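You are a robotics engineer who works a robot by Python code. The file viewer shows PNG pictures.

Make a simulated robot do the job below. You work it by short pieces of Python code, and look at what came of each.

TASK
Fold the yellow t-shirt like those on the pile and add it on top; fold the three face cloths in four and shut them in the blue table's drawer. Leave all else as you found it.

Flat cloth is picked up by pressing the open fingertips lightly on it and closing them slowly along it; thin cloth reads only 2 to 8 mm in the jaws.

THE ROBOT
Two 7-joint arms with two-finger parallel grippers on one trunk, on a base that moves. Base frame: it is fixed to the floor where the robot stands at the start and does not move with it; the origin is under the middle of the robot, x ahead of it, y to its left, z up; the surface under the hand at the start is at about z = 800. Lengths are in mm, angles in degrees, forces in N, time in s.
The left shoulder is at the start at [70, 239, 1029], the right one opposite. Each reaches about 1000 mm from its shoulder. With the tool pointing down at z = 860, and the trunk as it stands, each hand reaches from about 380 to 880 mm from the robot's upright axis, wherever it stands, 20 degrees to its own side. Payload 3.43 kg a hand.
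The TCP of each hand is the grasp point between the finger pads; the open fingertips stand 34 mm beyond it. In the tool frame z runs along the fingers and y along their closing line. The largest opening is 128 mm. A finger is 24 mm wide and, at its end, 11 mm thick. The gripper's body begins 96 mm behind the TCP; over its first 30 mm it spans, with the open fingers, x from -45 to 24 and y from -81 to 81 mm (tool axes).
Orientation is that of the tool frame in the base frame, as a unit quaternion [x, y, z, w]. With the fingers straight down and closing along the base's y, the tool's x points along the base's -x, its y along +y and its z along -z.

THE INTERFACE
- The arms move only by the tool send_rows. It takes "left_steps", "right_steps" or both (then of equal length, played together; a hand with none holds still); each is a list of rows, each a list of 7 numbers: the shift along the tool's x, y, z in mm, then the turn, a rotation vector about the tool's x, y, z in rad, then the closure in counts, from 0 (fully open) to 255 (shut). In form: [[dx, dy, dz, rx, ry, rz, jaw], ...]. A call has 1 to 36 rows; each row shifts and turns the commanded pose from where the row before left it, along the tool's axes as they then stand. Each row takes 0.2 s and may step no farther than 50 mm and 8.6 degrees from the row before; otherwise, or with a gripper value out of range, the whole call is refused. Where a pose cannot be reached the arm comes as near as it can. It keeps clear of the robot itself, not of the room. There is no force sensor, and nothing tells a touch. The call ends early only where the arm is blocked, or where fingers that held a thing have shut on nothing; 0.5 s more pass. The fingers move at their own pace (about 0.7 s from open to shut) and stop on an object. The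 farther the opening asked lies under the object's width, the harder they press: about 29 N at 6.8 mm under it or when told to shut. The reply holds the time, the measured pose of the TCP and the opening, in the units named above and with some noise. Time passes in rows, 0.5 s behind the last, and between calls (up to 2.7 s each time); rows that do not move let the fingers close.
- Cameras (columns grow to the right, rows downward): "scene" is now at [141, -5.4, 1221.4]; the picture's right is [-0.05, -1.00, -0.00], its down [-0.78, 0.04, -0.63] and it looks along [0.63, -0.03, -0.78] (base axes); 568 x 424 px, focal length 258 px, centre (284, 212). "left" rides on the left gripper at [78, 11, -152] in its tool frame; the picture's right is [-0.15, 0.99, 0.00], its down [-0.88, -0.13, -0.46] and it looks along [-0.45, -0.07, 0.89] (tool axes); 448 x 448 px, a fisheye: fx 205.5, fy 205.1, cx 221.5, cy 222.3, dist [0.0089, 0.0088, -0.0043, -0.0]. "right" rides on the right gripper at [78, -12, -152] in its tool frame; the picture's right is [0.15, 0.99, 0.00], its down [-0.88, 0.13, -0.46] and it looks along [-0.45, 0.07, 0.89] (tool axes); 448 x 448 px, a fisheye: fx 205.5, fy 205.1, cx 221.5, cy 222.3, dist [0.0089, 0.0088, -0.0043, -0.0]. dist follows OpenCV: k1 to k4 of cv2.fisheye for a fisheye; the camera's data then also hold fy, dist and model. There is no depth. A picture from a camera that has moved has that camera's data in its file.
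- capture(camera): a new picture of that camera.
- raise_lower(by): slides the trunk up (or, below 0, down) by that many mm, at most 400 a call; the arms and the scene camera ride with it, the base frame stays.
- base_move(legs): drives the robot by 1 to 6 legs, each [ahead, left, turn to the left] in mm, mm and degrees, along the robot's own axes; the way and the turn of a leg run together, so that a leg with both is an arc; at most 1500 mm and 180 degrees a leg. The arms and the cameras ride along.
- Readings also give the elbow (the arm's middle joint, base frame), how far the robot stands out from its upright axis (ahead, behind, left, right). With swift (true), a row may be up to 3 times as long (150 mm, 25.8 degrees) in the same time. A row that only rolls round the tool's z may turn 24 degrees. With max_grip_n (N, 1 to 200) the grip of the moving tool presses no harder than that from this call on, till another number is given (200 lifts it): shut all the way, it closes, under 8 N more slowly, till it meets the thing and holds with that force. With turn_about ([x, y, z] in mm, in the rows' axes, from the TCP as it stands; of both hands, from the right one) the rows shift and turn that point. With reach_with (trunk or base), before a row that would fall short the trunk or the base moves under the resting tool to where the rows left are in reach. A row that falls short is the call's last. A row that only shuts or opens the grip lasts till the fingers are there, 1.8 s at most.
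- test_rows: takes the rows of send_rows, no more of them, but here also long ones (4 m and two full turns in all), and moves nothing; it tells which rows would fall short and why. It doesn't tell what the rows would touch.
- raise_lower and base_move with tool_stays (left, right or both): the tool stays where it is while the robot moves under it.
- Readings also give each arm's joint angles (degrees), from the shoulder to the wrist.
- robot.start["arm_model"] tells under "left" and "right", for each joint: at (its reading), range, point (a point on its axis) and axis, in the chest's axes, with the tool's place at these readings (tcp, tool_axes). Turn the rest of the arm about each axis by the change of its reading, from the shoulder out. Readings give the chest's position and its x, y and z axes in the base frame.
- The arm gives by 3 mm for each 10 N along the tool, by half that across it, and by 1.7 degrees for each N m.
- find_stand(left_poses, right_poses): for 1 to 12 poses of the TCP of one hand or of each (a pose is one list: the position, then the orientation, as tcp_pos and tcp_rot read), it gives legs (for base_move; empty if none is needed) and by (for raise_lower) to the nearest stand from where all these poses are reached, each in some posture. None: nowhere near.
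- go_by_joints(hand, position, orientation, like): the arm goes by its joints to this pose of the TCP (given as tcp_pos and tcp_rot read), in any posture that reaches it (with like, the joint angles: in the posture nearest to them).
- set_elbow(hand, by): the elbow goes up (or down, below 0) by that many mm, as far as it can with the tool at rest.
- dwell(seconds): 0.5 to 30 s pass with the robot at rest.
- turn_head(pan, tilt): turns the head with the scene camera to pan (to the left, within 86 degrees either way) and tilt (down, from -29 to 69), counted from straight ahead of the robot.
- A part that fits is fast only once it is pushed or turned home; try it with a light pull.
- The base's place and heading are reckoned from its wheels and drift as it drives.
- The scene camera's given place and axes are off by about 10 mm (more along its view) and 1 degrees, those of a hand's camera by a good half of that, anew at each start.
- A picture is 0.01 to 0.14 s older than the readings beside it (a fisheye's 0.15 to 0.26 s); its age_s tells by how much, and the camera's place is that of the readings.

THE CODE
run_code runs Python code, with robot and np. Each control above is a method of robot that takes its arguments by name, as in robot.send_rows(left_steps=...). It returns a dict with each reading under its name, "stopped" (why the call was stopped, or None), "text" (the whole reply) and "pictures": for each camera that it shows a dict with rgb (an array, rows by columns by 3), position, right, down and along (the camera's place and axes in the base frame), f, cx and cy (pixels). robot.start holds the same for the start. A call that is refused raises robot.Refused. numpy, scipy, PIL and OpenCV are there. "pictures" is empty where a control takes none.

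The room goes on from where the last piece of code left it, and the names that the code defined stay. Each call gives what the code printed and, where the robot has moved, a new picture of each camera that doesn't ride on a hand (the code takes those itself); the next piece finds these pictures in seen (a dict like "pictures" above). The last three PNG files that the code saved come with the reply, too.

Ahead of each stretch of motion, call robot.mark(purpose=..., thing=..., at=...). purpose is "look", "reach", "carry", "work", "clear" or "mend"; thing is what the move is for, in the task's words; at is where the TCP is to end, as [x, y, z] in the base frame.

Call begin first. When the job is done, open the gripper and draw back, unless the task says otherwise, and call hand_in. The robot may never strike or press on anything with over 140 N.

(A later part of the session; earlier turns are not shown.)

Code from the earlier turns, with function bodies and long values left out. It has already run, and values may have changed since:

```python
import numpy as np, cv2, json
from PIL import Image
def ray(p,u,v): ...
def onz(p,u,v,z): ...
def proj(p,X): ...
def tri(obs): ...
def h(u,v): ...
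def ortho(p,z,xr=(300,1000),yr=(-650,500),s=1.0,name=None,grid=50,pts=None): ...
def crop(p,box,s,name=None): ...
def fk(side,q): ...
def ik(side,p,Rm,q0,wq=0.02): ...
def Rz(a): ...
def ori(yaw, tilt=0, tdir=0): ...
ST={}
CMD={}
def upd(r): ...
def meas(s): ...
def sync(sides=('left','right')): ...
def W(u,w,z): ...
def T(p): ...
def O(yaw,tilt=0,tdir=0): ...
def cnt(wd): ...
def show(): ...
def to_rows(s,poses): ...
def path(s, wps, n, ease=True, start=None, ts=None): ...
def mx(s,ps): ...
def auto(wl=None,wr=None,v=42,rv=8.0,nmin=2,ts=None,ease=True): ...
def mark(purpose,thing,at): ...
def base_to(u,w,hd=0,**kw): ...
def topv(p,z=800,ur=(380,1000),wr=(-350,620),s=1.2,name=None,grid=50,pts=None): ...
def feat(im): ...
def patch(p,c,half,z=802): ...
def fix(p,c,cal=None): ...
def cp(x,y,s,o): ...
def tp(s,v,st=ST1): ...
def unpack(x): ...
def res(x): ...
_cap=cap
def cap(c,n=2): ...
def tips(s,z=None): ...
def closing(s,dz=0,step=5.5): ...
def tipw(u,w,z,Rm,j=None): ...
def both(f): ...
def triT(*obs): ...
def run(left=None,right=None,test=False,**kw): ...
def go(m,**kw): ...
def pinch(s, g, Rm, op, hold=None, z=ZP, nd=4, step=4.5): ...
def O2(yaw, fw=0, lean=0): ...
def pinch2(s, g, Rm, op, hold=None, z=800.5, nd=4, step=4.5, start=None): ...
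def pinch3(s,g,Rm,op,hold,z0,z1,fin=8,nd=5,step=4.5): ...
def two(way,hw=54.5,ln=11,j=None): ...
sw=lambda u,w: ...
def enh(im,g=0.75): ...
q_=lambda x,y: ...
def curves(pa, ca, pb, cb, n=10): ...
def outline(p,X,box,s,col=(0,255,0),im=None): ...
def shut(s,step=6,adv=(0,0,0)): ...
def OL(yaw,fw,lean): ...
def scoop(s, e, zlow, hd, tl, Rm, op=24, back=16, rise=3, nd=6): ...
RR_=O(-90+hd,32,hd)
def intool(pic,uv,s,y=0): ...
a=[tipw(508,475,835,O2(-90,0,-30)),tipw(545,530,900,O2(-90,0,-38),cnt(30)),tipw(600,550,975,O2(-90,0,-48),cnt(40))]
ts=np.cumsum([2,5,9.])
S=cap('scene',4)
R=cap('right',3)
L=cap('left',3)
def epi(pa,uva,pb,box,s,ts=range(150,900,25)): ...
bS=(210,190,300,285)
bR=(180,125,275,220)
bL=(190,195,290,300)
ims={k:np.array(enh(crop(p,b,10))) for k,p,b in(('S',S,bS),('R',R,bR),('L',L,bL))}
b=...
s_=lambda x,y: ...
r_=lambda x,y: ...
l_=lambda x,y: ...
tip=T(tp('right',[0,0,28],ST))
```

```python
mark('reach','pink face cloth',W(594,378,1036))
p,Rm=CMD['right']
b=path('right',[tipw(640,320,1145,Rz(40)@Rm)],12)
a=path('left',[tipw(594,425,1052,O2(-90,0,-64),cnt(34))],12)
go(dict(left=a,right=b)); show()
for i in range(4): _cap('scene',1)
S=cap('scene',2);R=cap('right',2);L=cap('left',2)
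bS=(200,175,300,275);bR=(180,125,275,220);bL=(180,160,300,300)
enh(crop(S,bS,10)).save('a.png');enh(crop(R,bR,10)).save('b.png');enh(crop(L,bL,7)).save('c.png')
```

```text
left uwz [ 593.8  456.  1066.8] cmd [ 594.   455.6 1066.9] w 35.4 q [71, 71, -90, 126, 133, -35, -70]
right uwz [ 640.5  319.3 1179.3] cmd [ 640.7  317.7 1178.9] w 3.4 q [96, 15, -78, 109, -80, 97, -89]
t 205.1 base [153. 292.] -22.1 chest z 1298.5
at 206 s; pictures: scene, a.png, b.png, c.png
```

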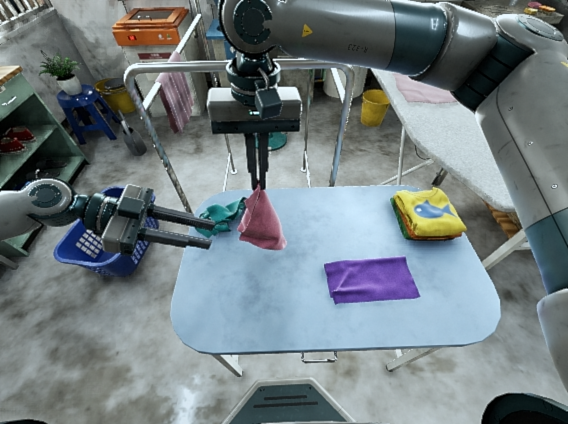

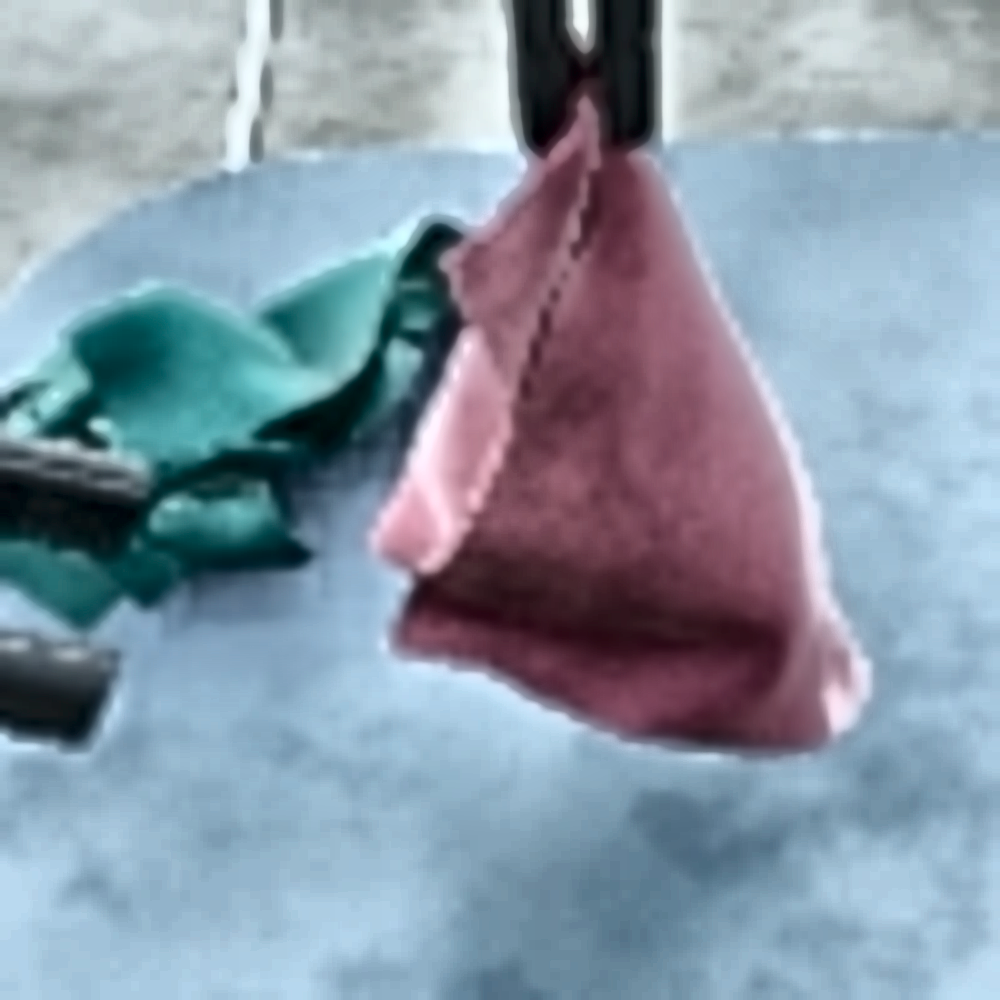

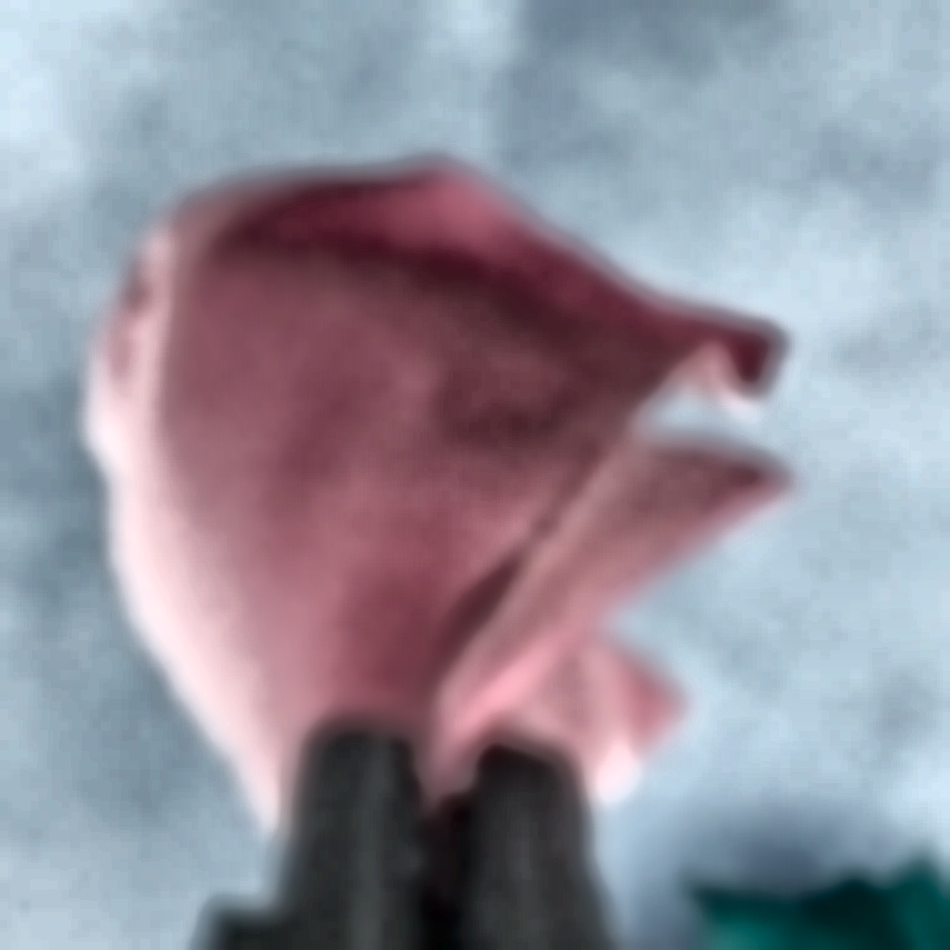

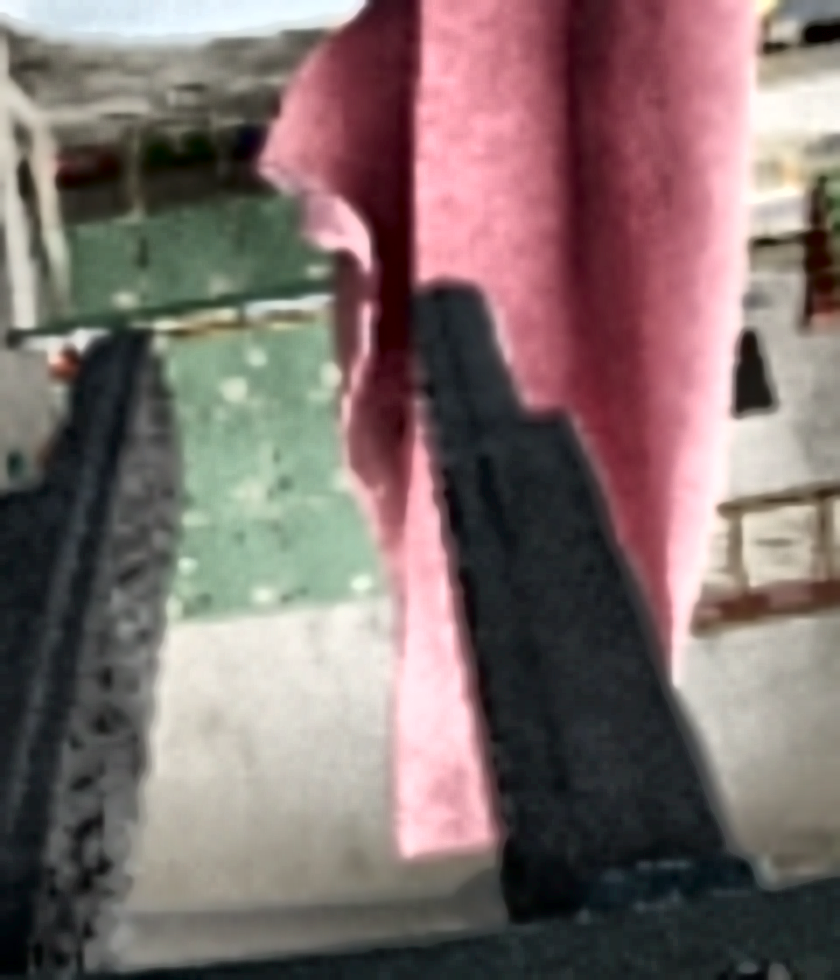

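```python
s_=lambda x,y:(S,cp(x,y,10,bS[:2])); r_=lambda x,y:(R,cp(x,y,10,bR[:2])); l_=lambda x,y:(L,cp(x,y,7,bL[:2]))
print('green',triT(s_(388,650),r_(790,340)),triT(s_(388,650),r_(790,340),l_(372,262)))
print('g2',triT(s_(415,580),r_(745,400)),'red',triT(s_(445,262),r_(795,480),l_(402,857)),'white',triT(s_(620,738),r_(440,155)))
for X in [(594,366,1024),(600,360,1040)]: print(((proj(L,W(*X))+.5-bL[:2])*7).round())
```

```text
green (array([ 599.,  375., 1023.]), [0.3, 0.3]) (array([ 601.,  374., 1029.]), [5.3, 2.7, 7.8])
g2 (array([ 608.,  368., 1036.]), [0.1, 0.1]) red (array([ 597.,  346., 1151.]), [0.8, 0.9, 0.5]) white (array([ 585.,  323., 1004.]), [2.9, 2.9])
[292. 235.]
[338. 317.]
at 206 s; pictures: none, as the robot has not moved
```

```python
show()
```

```text
left uwz [ 593.8  456.  1066.8] cmd [ 594.   455.6 1066.9] w 35.4 q [71, 71, -90, 126, 133, -35, -70]
right uwz [ 640.5  319.3 1179.3] cmd [ 640.7  317.7 1178.9] w 3.4 q [96, 15, -78, 109, -80, 97, -89]
t 205.1 base [153. 292.] -22.1 chest z 1298.5
at 206 s; pictures: none, as the robot has not moved
```

```python
pl=cap('left',3); ps=cap('scene',3); pr=cap('right',2)
im=enh(crop(pl,(0,0,448,448),2))
from PIL import ImageDraw
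d=ImageDraw.Draw(im)
for X,c in [((599,375,1023),'lime'),((608,368,1036),'yellow'),((585,323,1004),'cyan'),((601,356,1024),'red')]:
    u,v=proj(pl,W(*X)); u=(u+.5)*2;v=(v+.5)*2; d.ellipse([u-4,v-4,u+4,v+4],outline=c)
im.save('a.png')
crop(ps,(0,0,568,424),2,'b.png')
enh(crop(pr,(0,0,448,448),2)).save('c.png')
```

```text
at 206 s; pictures: a.png, b.png, c.png
```

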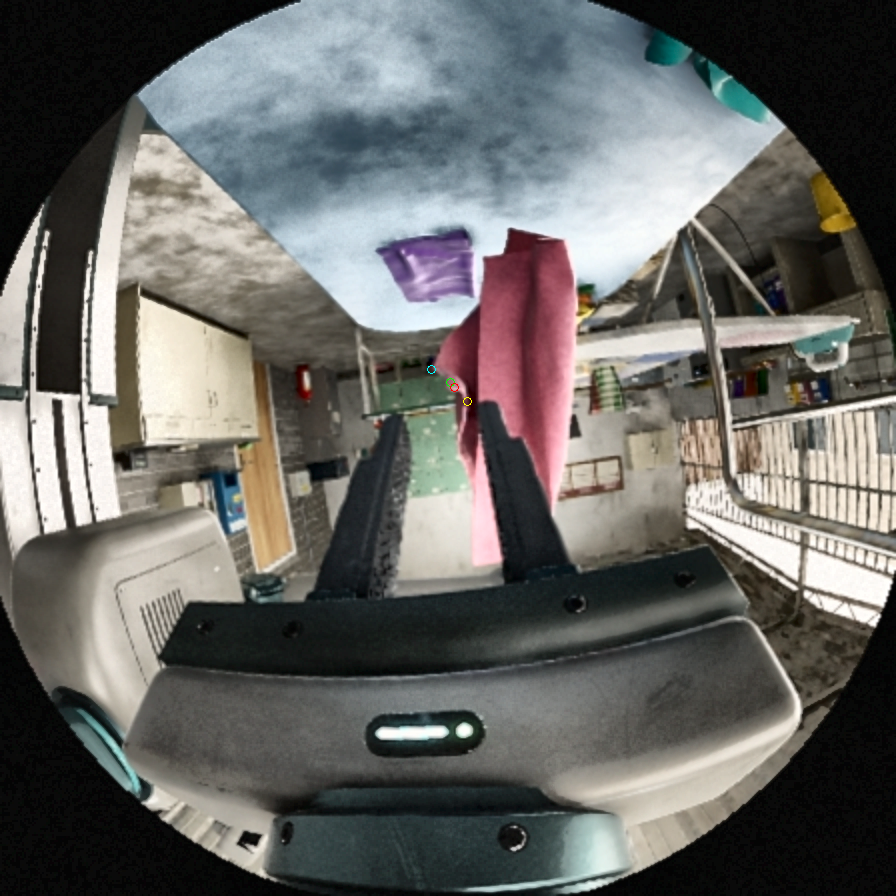

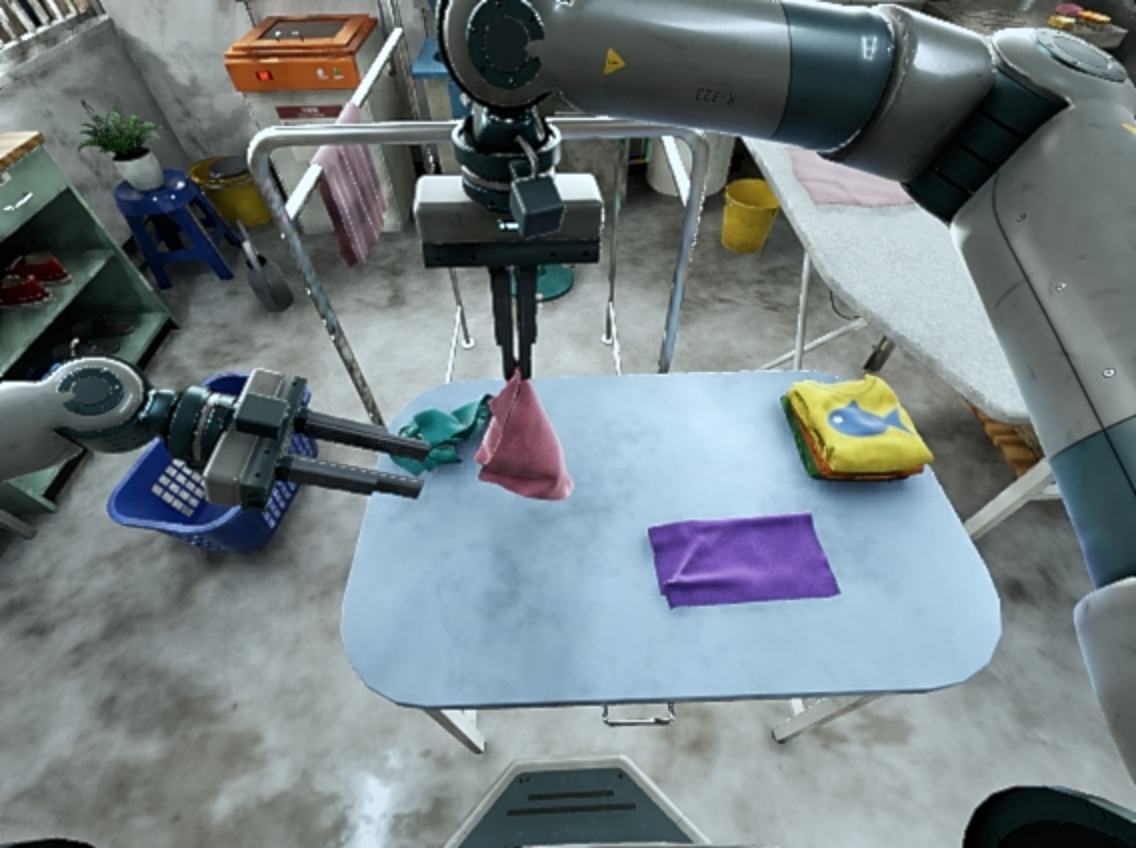

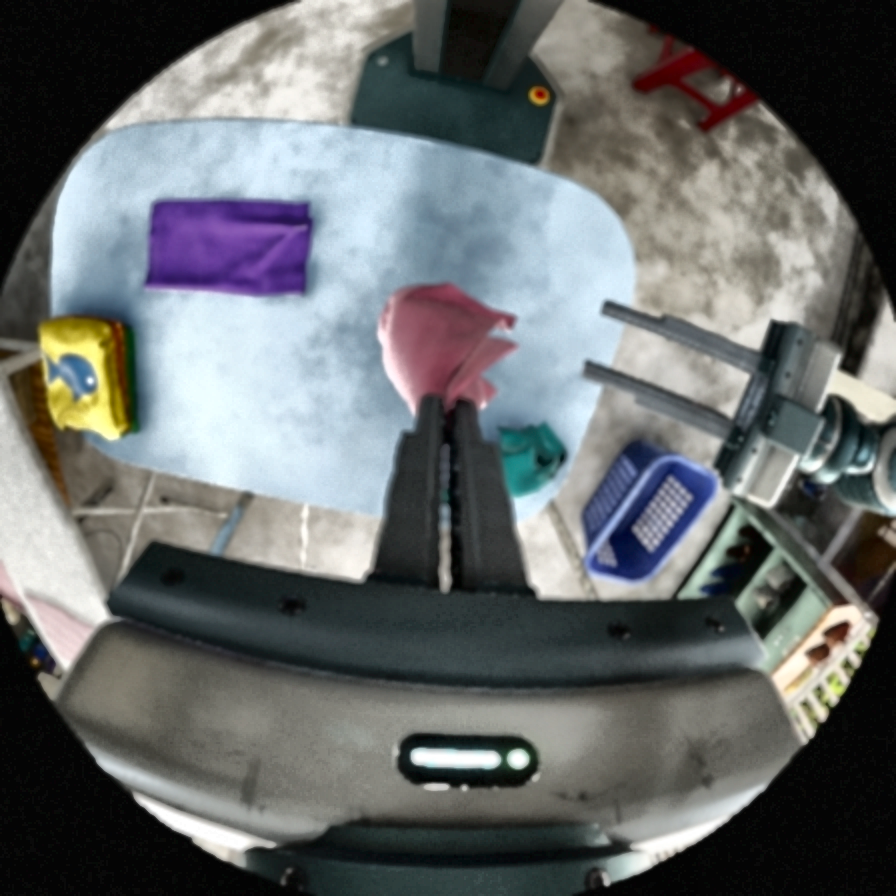

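```python
Rl=O2(-90,0,-64)
mark('reach','pink face cloth corner',tipw(601,356,1024,Rl)[0])
m=auto(wl=[tipw(598,385,1035,Rl,cnt(32)),tipw(600,356,1023,Rl,cnt(30))],v=22)
go(m); show()
pl=cap('left',3); ps=cap('scene',3); pr=cap('right',2)
enh(crop(pl,(140,120,320,300),5)).save('a.png')
enh(crop(ps,(190,170,310,270),8)).save('b.png')
enh(crop(pr,(170,110,330,250),6)).save('c.png')
```

```text
left uwz [ 599.6  386.9 1037.9] cmd [ 600.   386.6 1037.9] w 30.7 q [72, 61, -96, 126, 123, -25, -61]
right uwz [ 640.5  319.3 1179.3] cmd [ 640.7  317.7 1178.9] w 3.4 q [96, 15, -78, 109, -80, 97, -89]
t 207.9 base [153. 292.] -22.1 chest z 1298.2
at 208 s; pictures: scene, a.png, b.png, c.png
```

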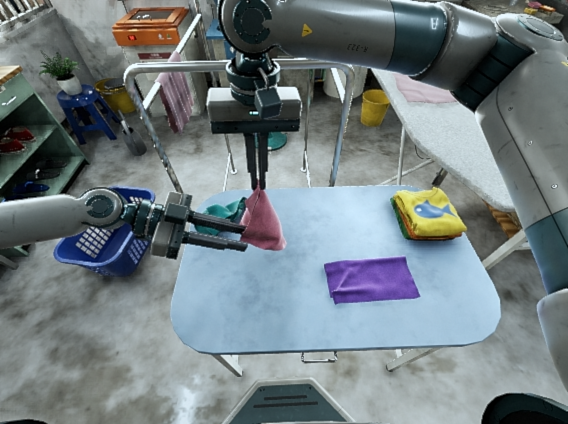

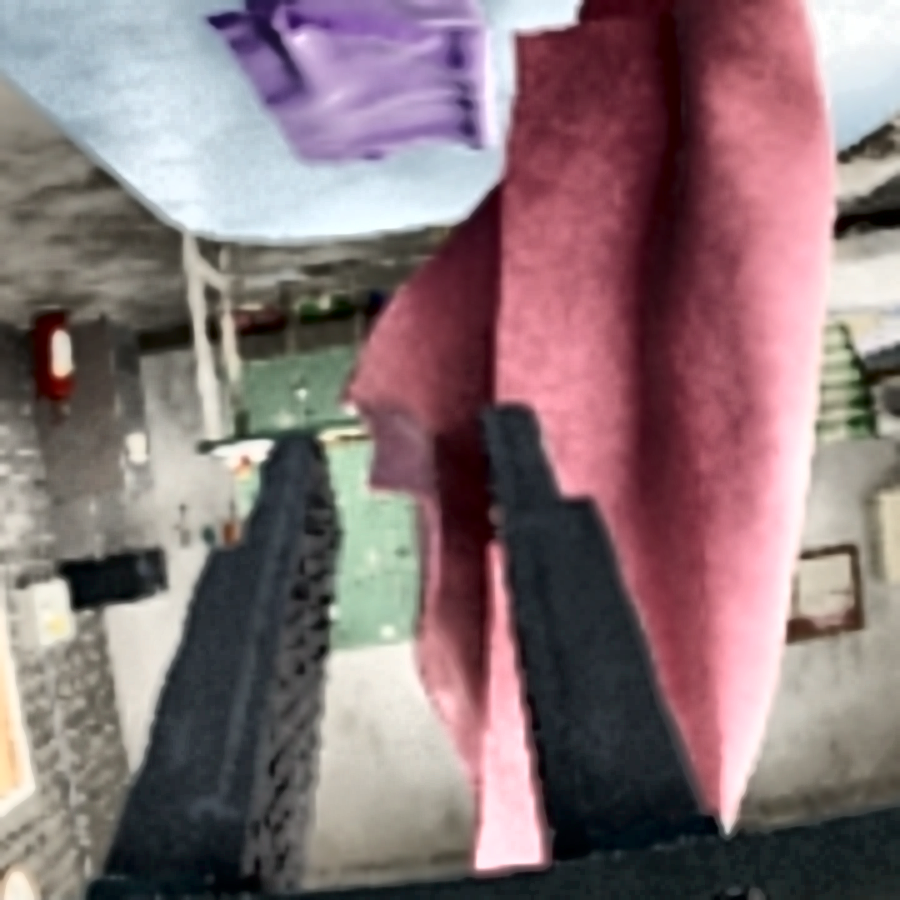

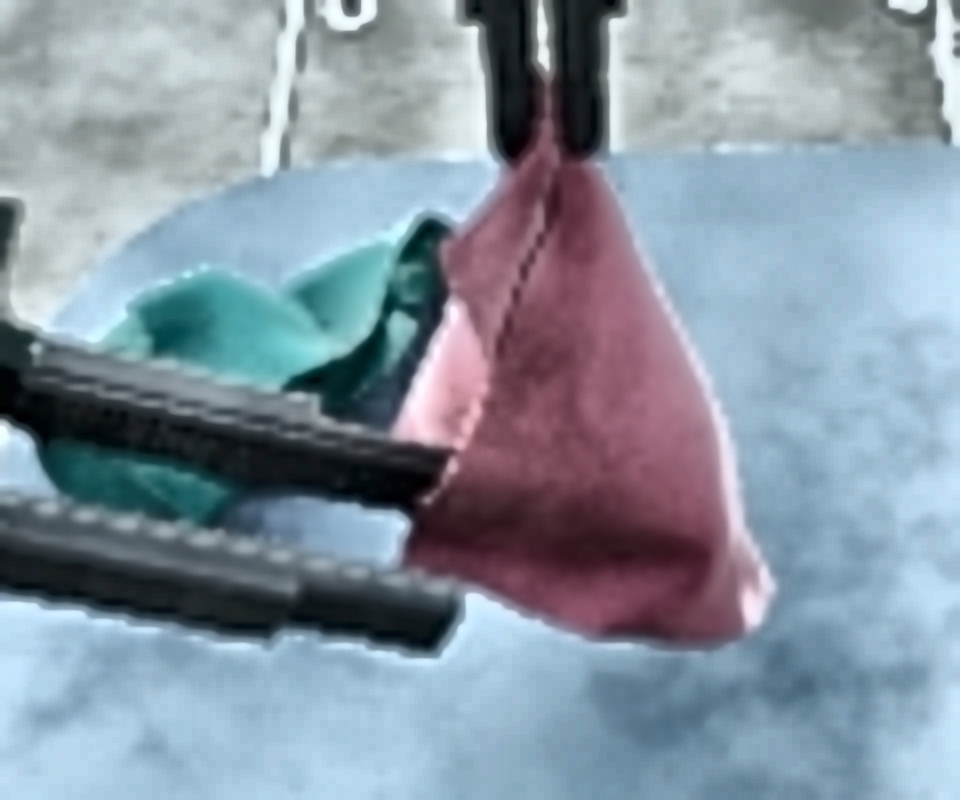

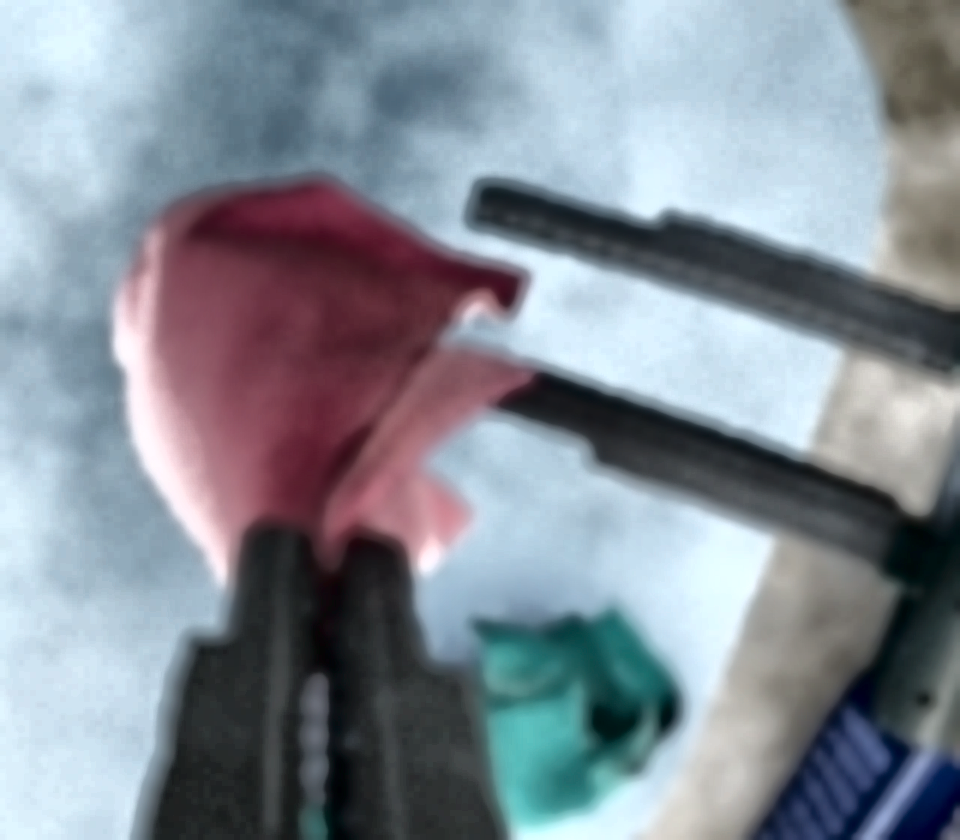

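```python
run(left=shut('left',6,(-2,-4,-1))); show()
pl=cap('left',3); ps=cap('scene',3); pr=cap('right',2)
enh(crop(pl,(140,120,320,300),5)).save('a.png')
enh(crop(ps,(190,170,310,270),8)).save('b.png')
enh(crop(pr,(170,110,330,250),6)).save('c.png')
```

```text
left uwz [ 598.6  383.3 1037.5] cmd [ 598.   382.6 1036.9] w 1.9 q [73, 61, -97, 127, 122, -24, -59]
right uwz [ 640.7  319.1 1179.2] cmd [ 640.7  317.7 1178.9] w 3.4 q [96, 15, -78, 109, -80, 97, -89]
t 210.4 base [153. 292.] -22.1 chest z 1298.2
at 210 s; pictures: scene, a.png, b.png, c.png
```

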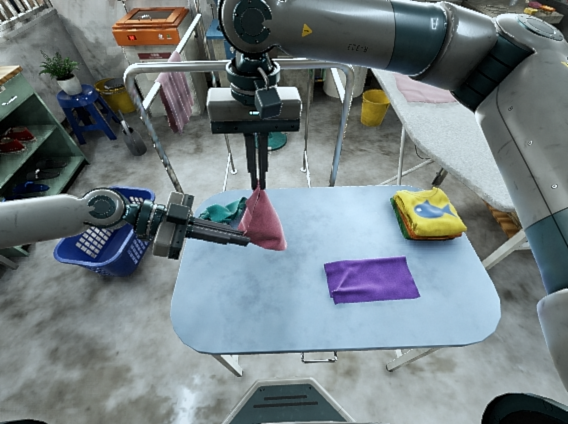

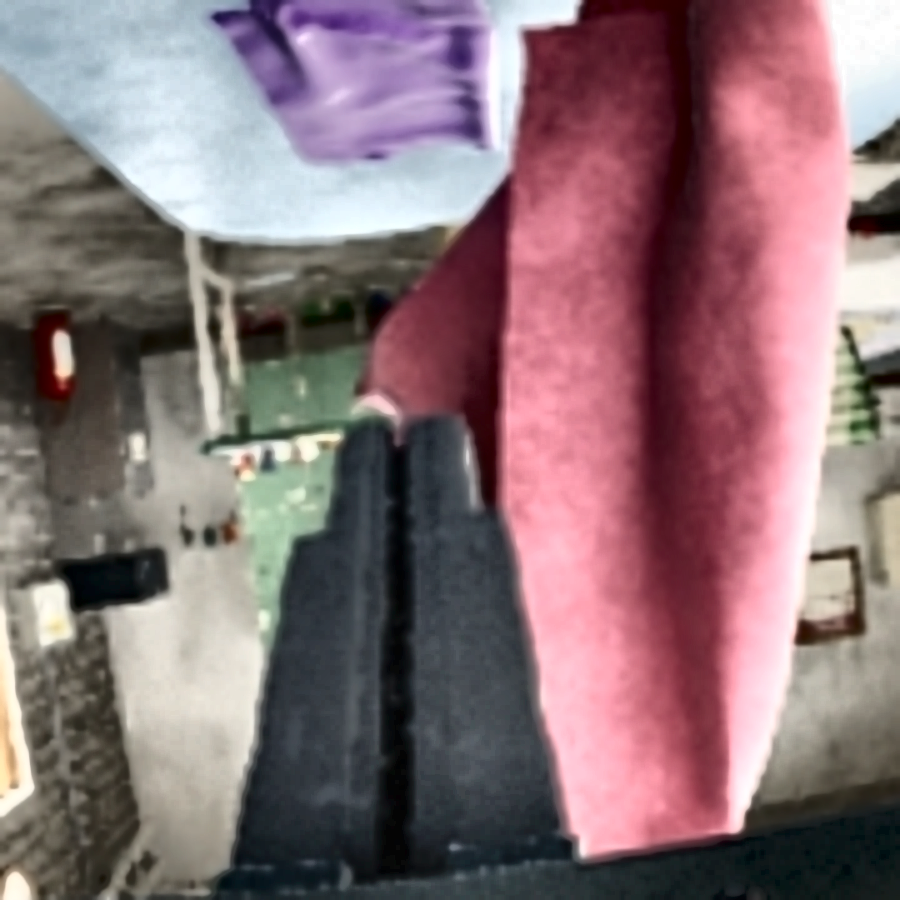

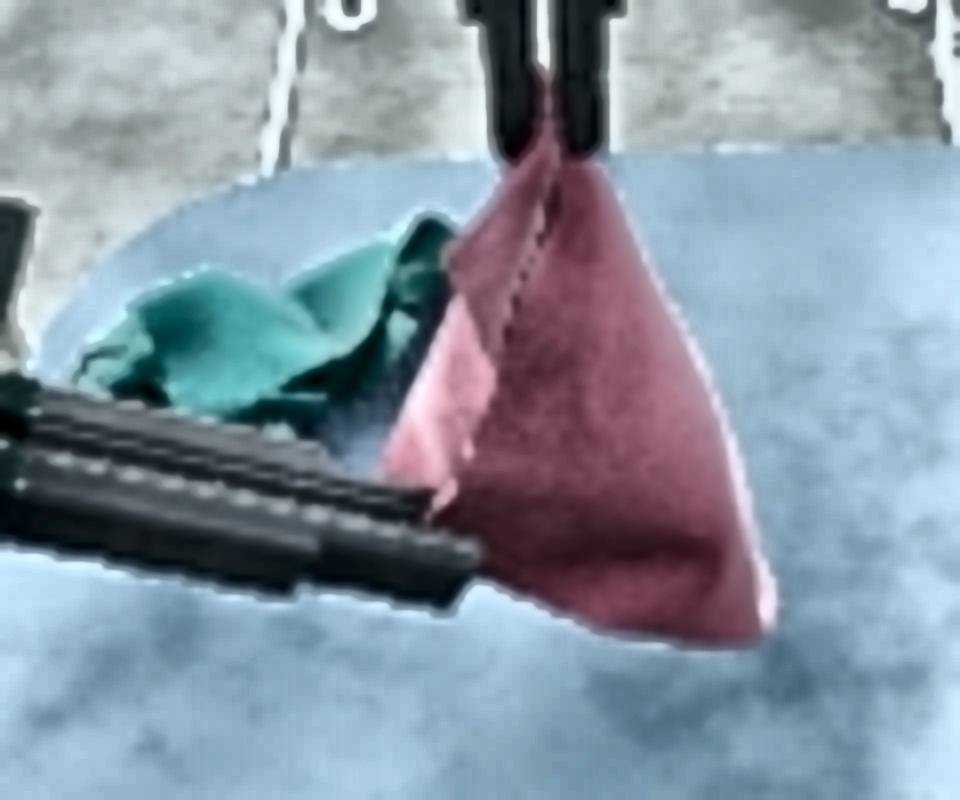

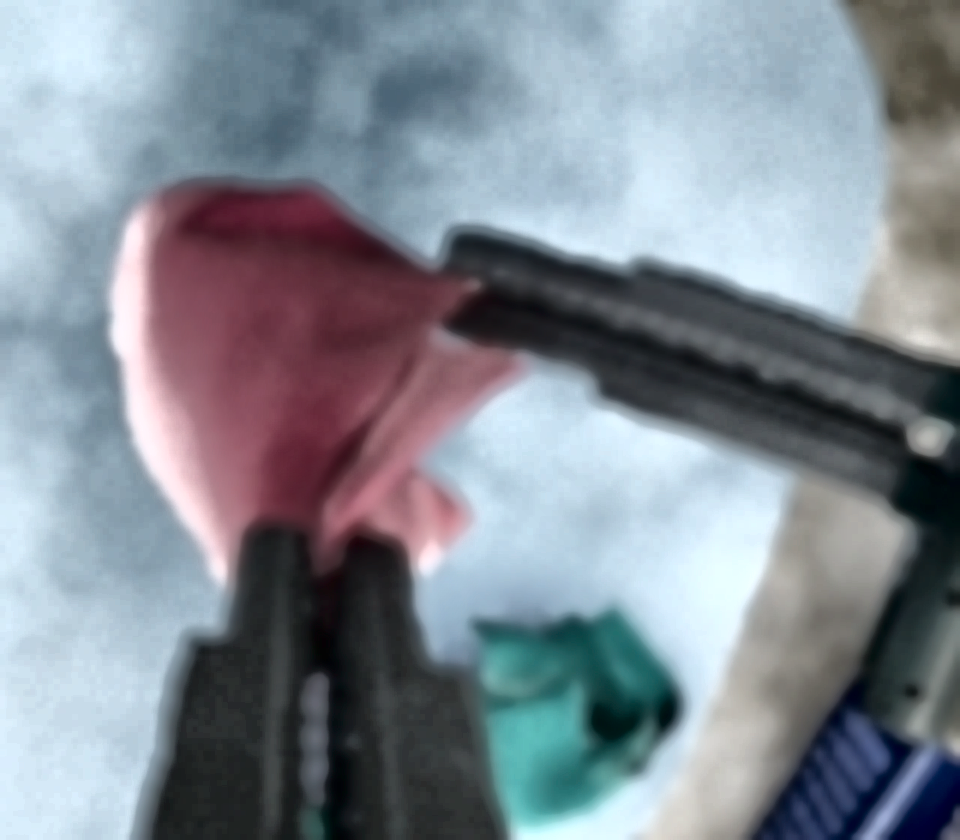

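```python
mark('work','pink face cloth: spread the held edge',tipw(600,250,1115,O2(-88,0,8))[0])
m=auto(wr=[tipw(628,292,1142,O2(-50,0,3))])
go(m,max_grip_n=5); show()
m=auto(wl=[tipw(599,388,1065,O2(-90,0,-48)),tipw(600,432,1110,O2(-90,0,-22))],wr=[tipw(612,272,1130,O2(-75,0,6)),tipw(600,255,1115,O2(-88,0,8))],v=18)
go(m); show()
pl=cap('left',3); ps=cap('scene',3); pr=cap('right',2)
enh(crop(pl,(100,80,360,320),3.5)).save('a.png')
enh(crop(ps,(160,140,360,300),5)).save('b.png')
enh(crop(pr,(100,80,360,320),3.5)).save('c.png')
```

```text
left uwz [ 598.5  383.2 1037.6] cmd [ 598.   382.6 1036.9] w 1.9 q [73, 61, -97, 127, 122, -25, -60]
right uwz [ 627.6  292.  1176.5] cmd [ 628.   290.2 1176. ] w 4.2 q [99, 19, -81, 114, -78, 94, -33]
t 212.8 base [153. 292.] -22.1 chest z 1298.6
left uwz [ 600.3  444.  1142.4] cmd [ 600.   444.7 1141.5] w 1.9 q [112, 53, -105, 132, 106, -62, -14]
right uwz [ 599.6  252.2 1149.3] cmd [ 600.   250.3 1148.7] w 3.5 q [97, 27, -83, 125, -80, 87, 6]
t 216.2 base [153. 292.] -22.1 chest z 1298.3
at 218 s; pictures: scene, a.png, b.png, c.png
```

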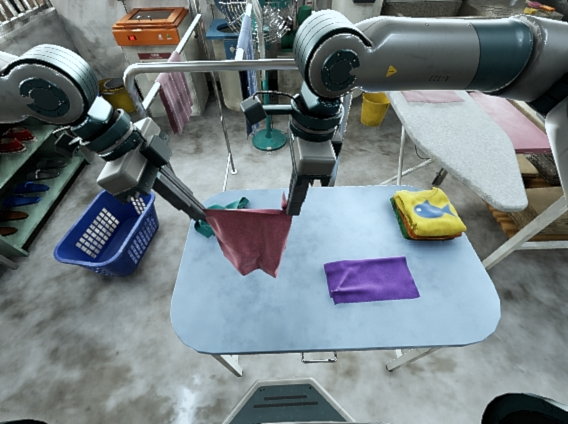

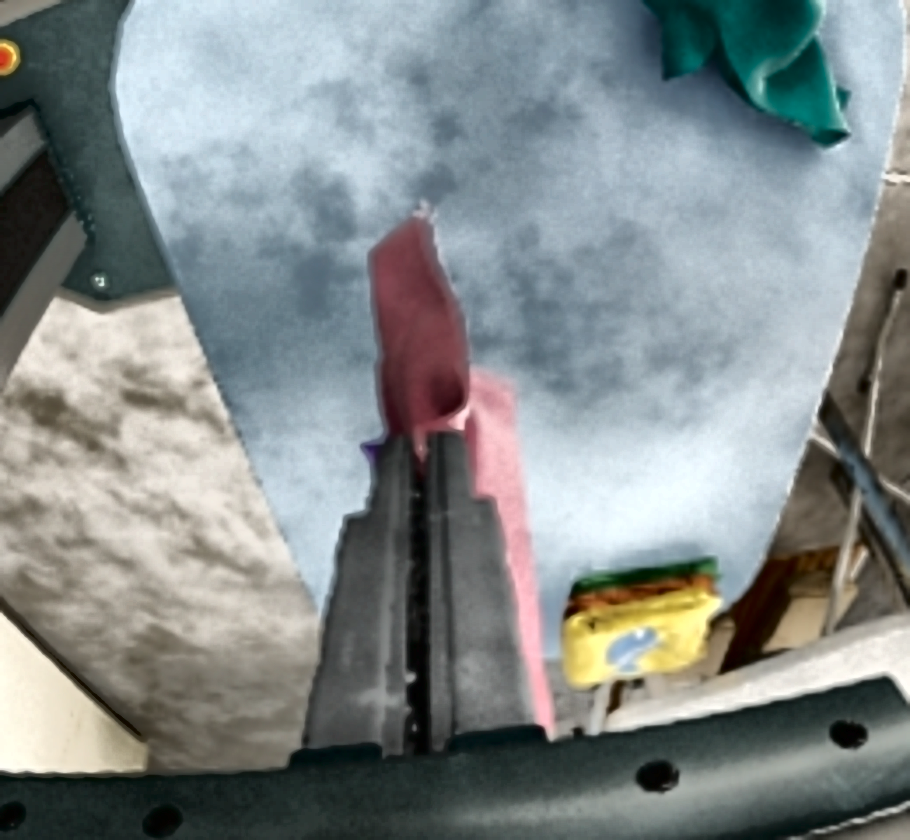

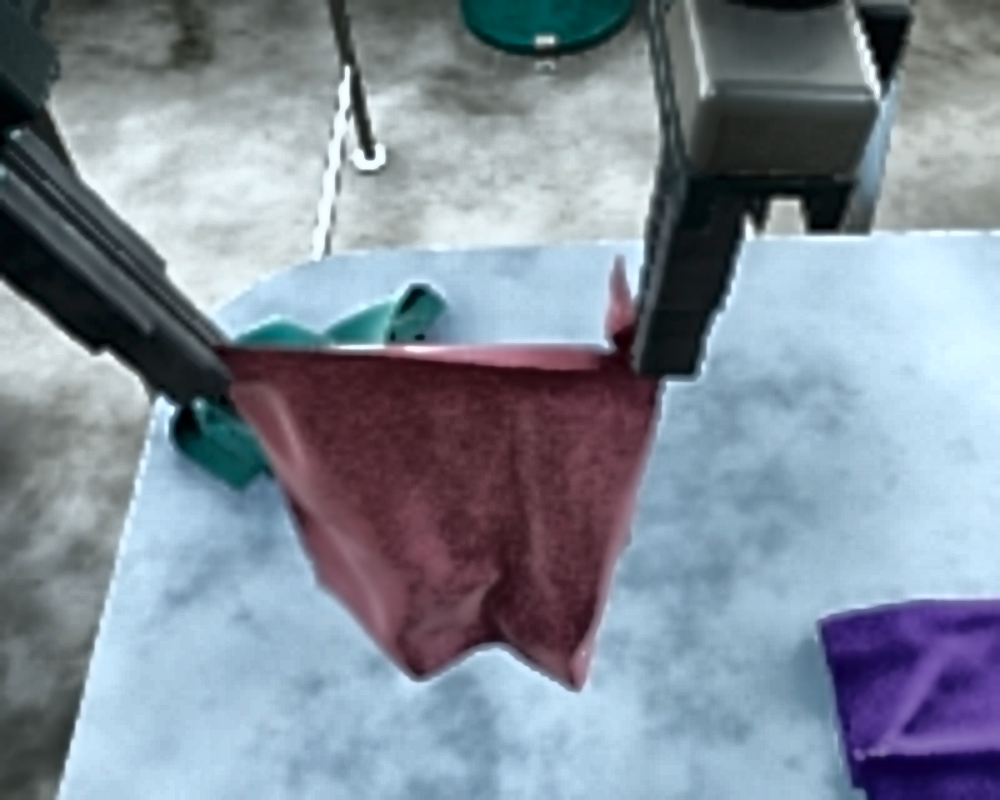

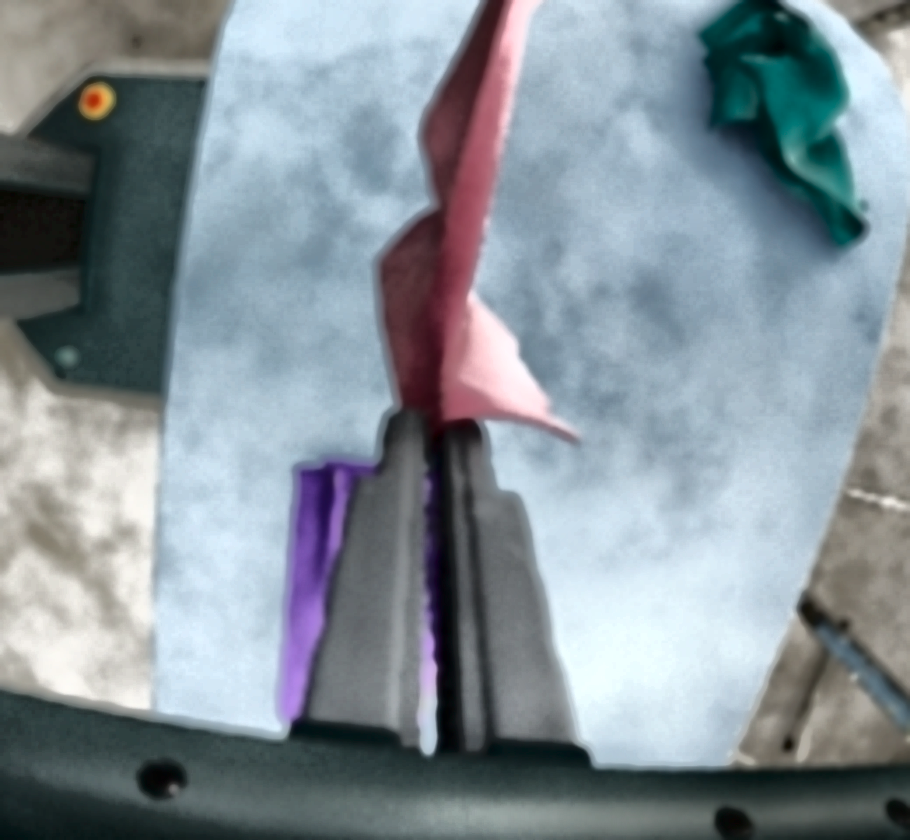

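```python
pl=cap('left',4); ps=cap('scene',4); pr=cap('right',5)
enh(crop(pr,(190,140,290,230),10)).save('a.png')
enh(crop(ps,(260,180,320,240),15)).save('b.png')
crop(pr,(190,140,290,230),10).save('c.png')
print(triT((pr,cp(580,440,3.5,(100,80))),(ps,cp(620,257,5,(160,140)))))
print(triT((pr,cp(380,262,3.5,(100,80))),(ps,cp(580,690,5,(160,140)))))
print(triT((pr,cp(422,135,3.5,(100,80))),(ps,cp(420,680,5,(160,140)))))
print(tips('right'),tips('left'))
```

```text
(array([ 633.,  271., 1134.]), [1.7, 1.7])
(array([566., 300., 892.]), [1.6, 1.6])
(array([577., 379., 889.]), [0.5, 0.5])
[array([ 598.23859159,  245.03391866, 1113.94124618]), array([ 601.73627738,  245.16044628, 1113.95484303]), array([ 597.3664969 ,  268.77819228, 1117.32487161]), array([ 600.86418269,  268.9047199 , 1117.33846846])] [array([ 599.45750987,  420.10448891, 1115.39680371]), array([ 601.35749766,  420.1103727 , 1115.40023858]), array([ 599.40493148,  442.3464956 , 1106.38068627]), array([ 601.30491927,  442.3523794 , 1106.38412114])]
at 218 s; pictures: a.png, b.png, c.png
```

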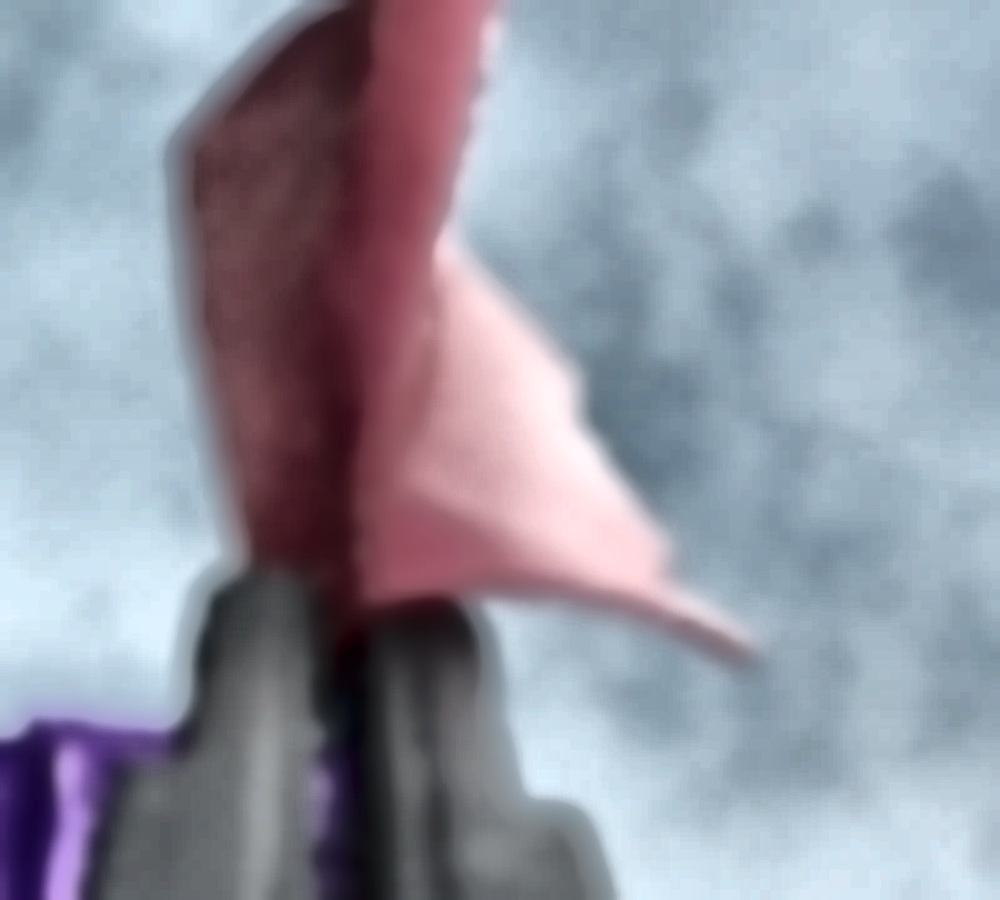

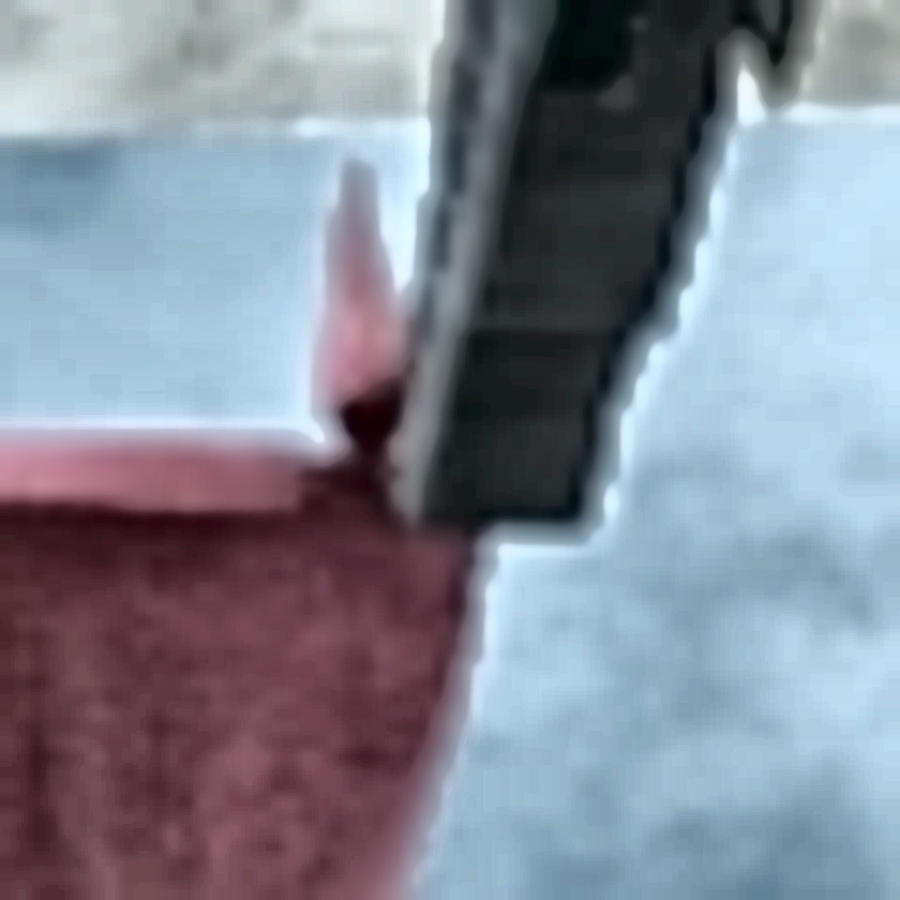

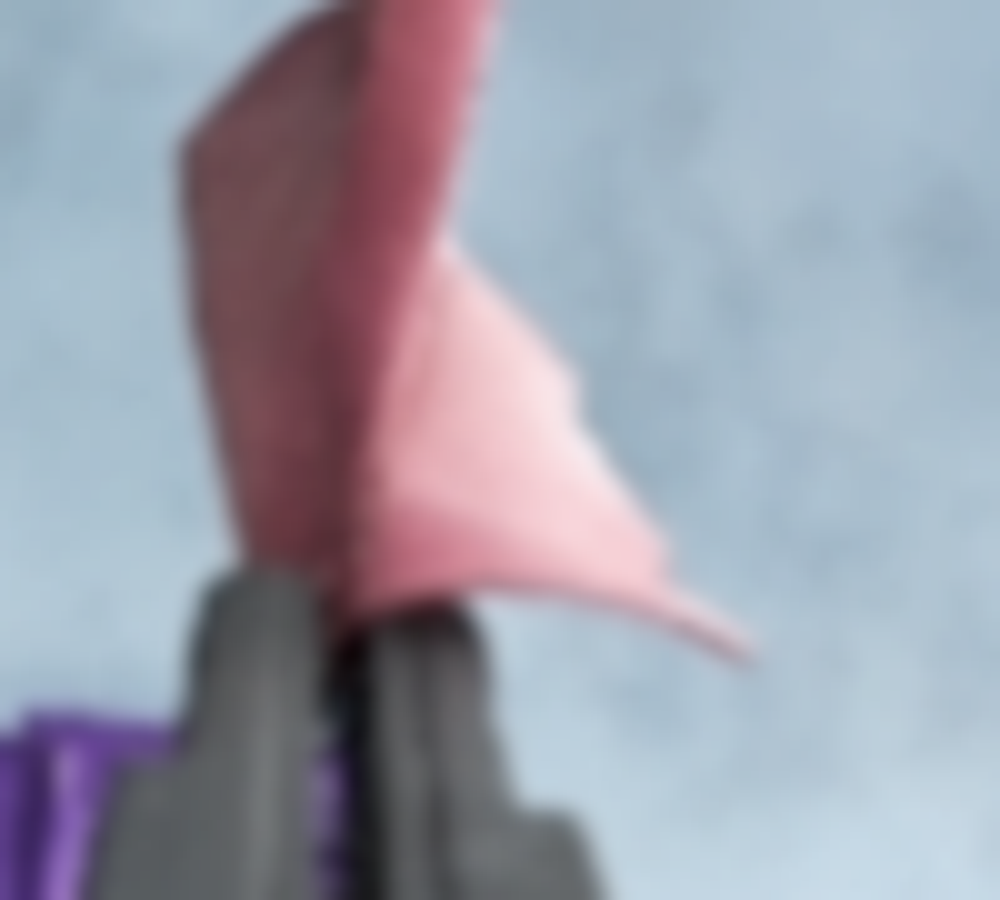

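```python
Rl=O2(-90,0,-5); Rr=O2(-90,0,60)
wl=[tipw(625,415,1135,O2(-90,0,-14)),tipw(650,395,1150,Rl)]
wr=[tipw(620,272,1055,O2(-90,0,35)),tipw(645,325,1003,Rr)]
m=auto(wl=wl,wr=wr,v=26)
sep=[np.linalg.norm((a[0]+34*a[1][:,2])-(b[0]+34*b[1][:,2])) for a,b in zip(m['left'],m['right'])]
print(np.round(sep))
e=m['right'][-1]
m['right']+=[(e[0],e[1],cnt(20)),(e[0],e[1],cnt(38))]
m['right']+=path('right',[tipw(645,255,1000,Rr,cnt(38))],5,start=m['right'][-1])
print(run(**m,test=True))
```

```text
[175. 170. 165. 163. 163. 163. 162. 161. 162. 163.]
True
at 218 s; pictures: scene
```

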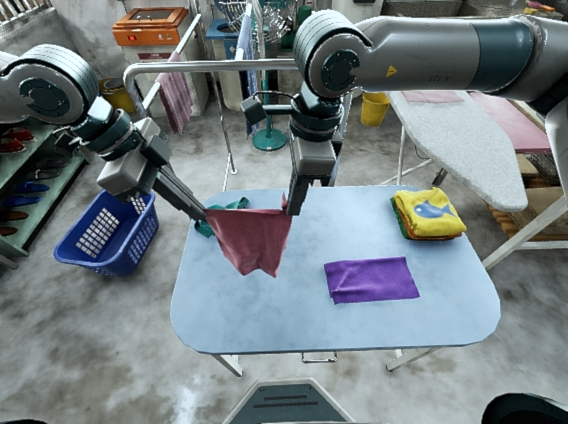

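```python
wl=[tipw(625,415,1145,O2(-90,0,-14)),tipw(650,395,1165,Rl)]
wr=[tipw(620,268,1072,O2(-90,0,35)),tipw(645,312,1028,Rr)]
m=auto(wl=wl,wr=wr,v=26)
e=m['right'][-1]
m['right']+=[(e[0],e[1],cnt(20)),(e[0],e[1],cnt(38))]
m['right']+=path('right',[tipw(645,255,1015,Rr,cnt(38))],5,start=m['right'][-1])
mark('mend','pink face cloth: take the true corner',m['right'][-1][0])
go(m,max_grip_n=200); show()
for i in range(3): _cap('scene',1)
pl=cap('left',3); ps=cap('scene',3); pr=cap('right',3)
enh(crop(pl,(100,80,360,320),3.5)).save('a.png')
enh(crop(ps,(160,140,360,300),5)).save('b.png')
enh(crop(pr,(100,80,360,320),3.5)).save('c.png')
```

```text
left uwz [ 649.4  397.3 1199.5] cmd [ 650.   398.  1198.9] w 1.9 q [120, 34, -105, 118, 114, -76, -11]
right uwz [ 644.6  226.9 1032.4] cmd [ 645.   225.6 1032. ] w 37.8 q [57, 52, -72, 120, -76, 41, -42]
t 222.8 base [153. 292.] -22.1 chest z 1298.1
at 226 s; pictures: scene, a.png, b.png, c.png
```

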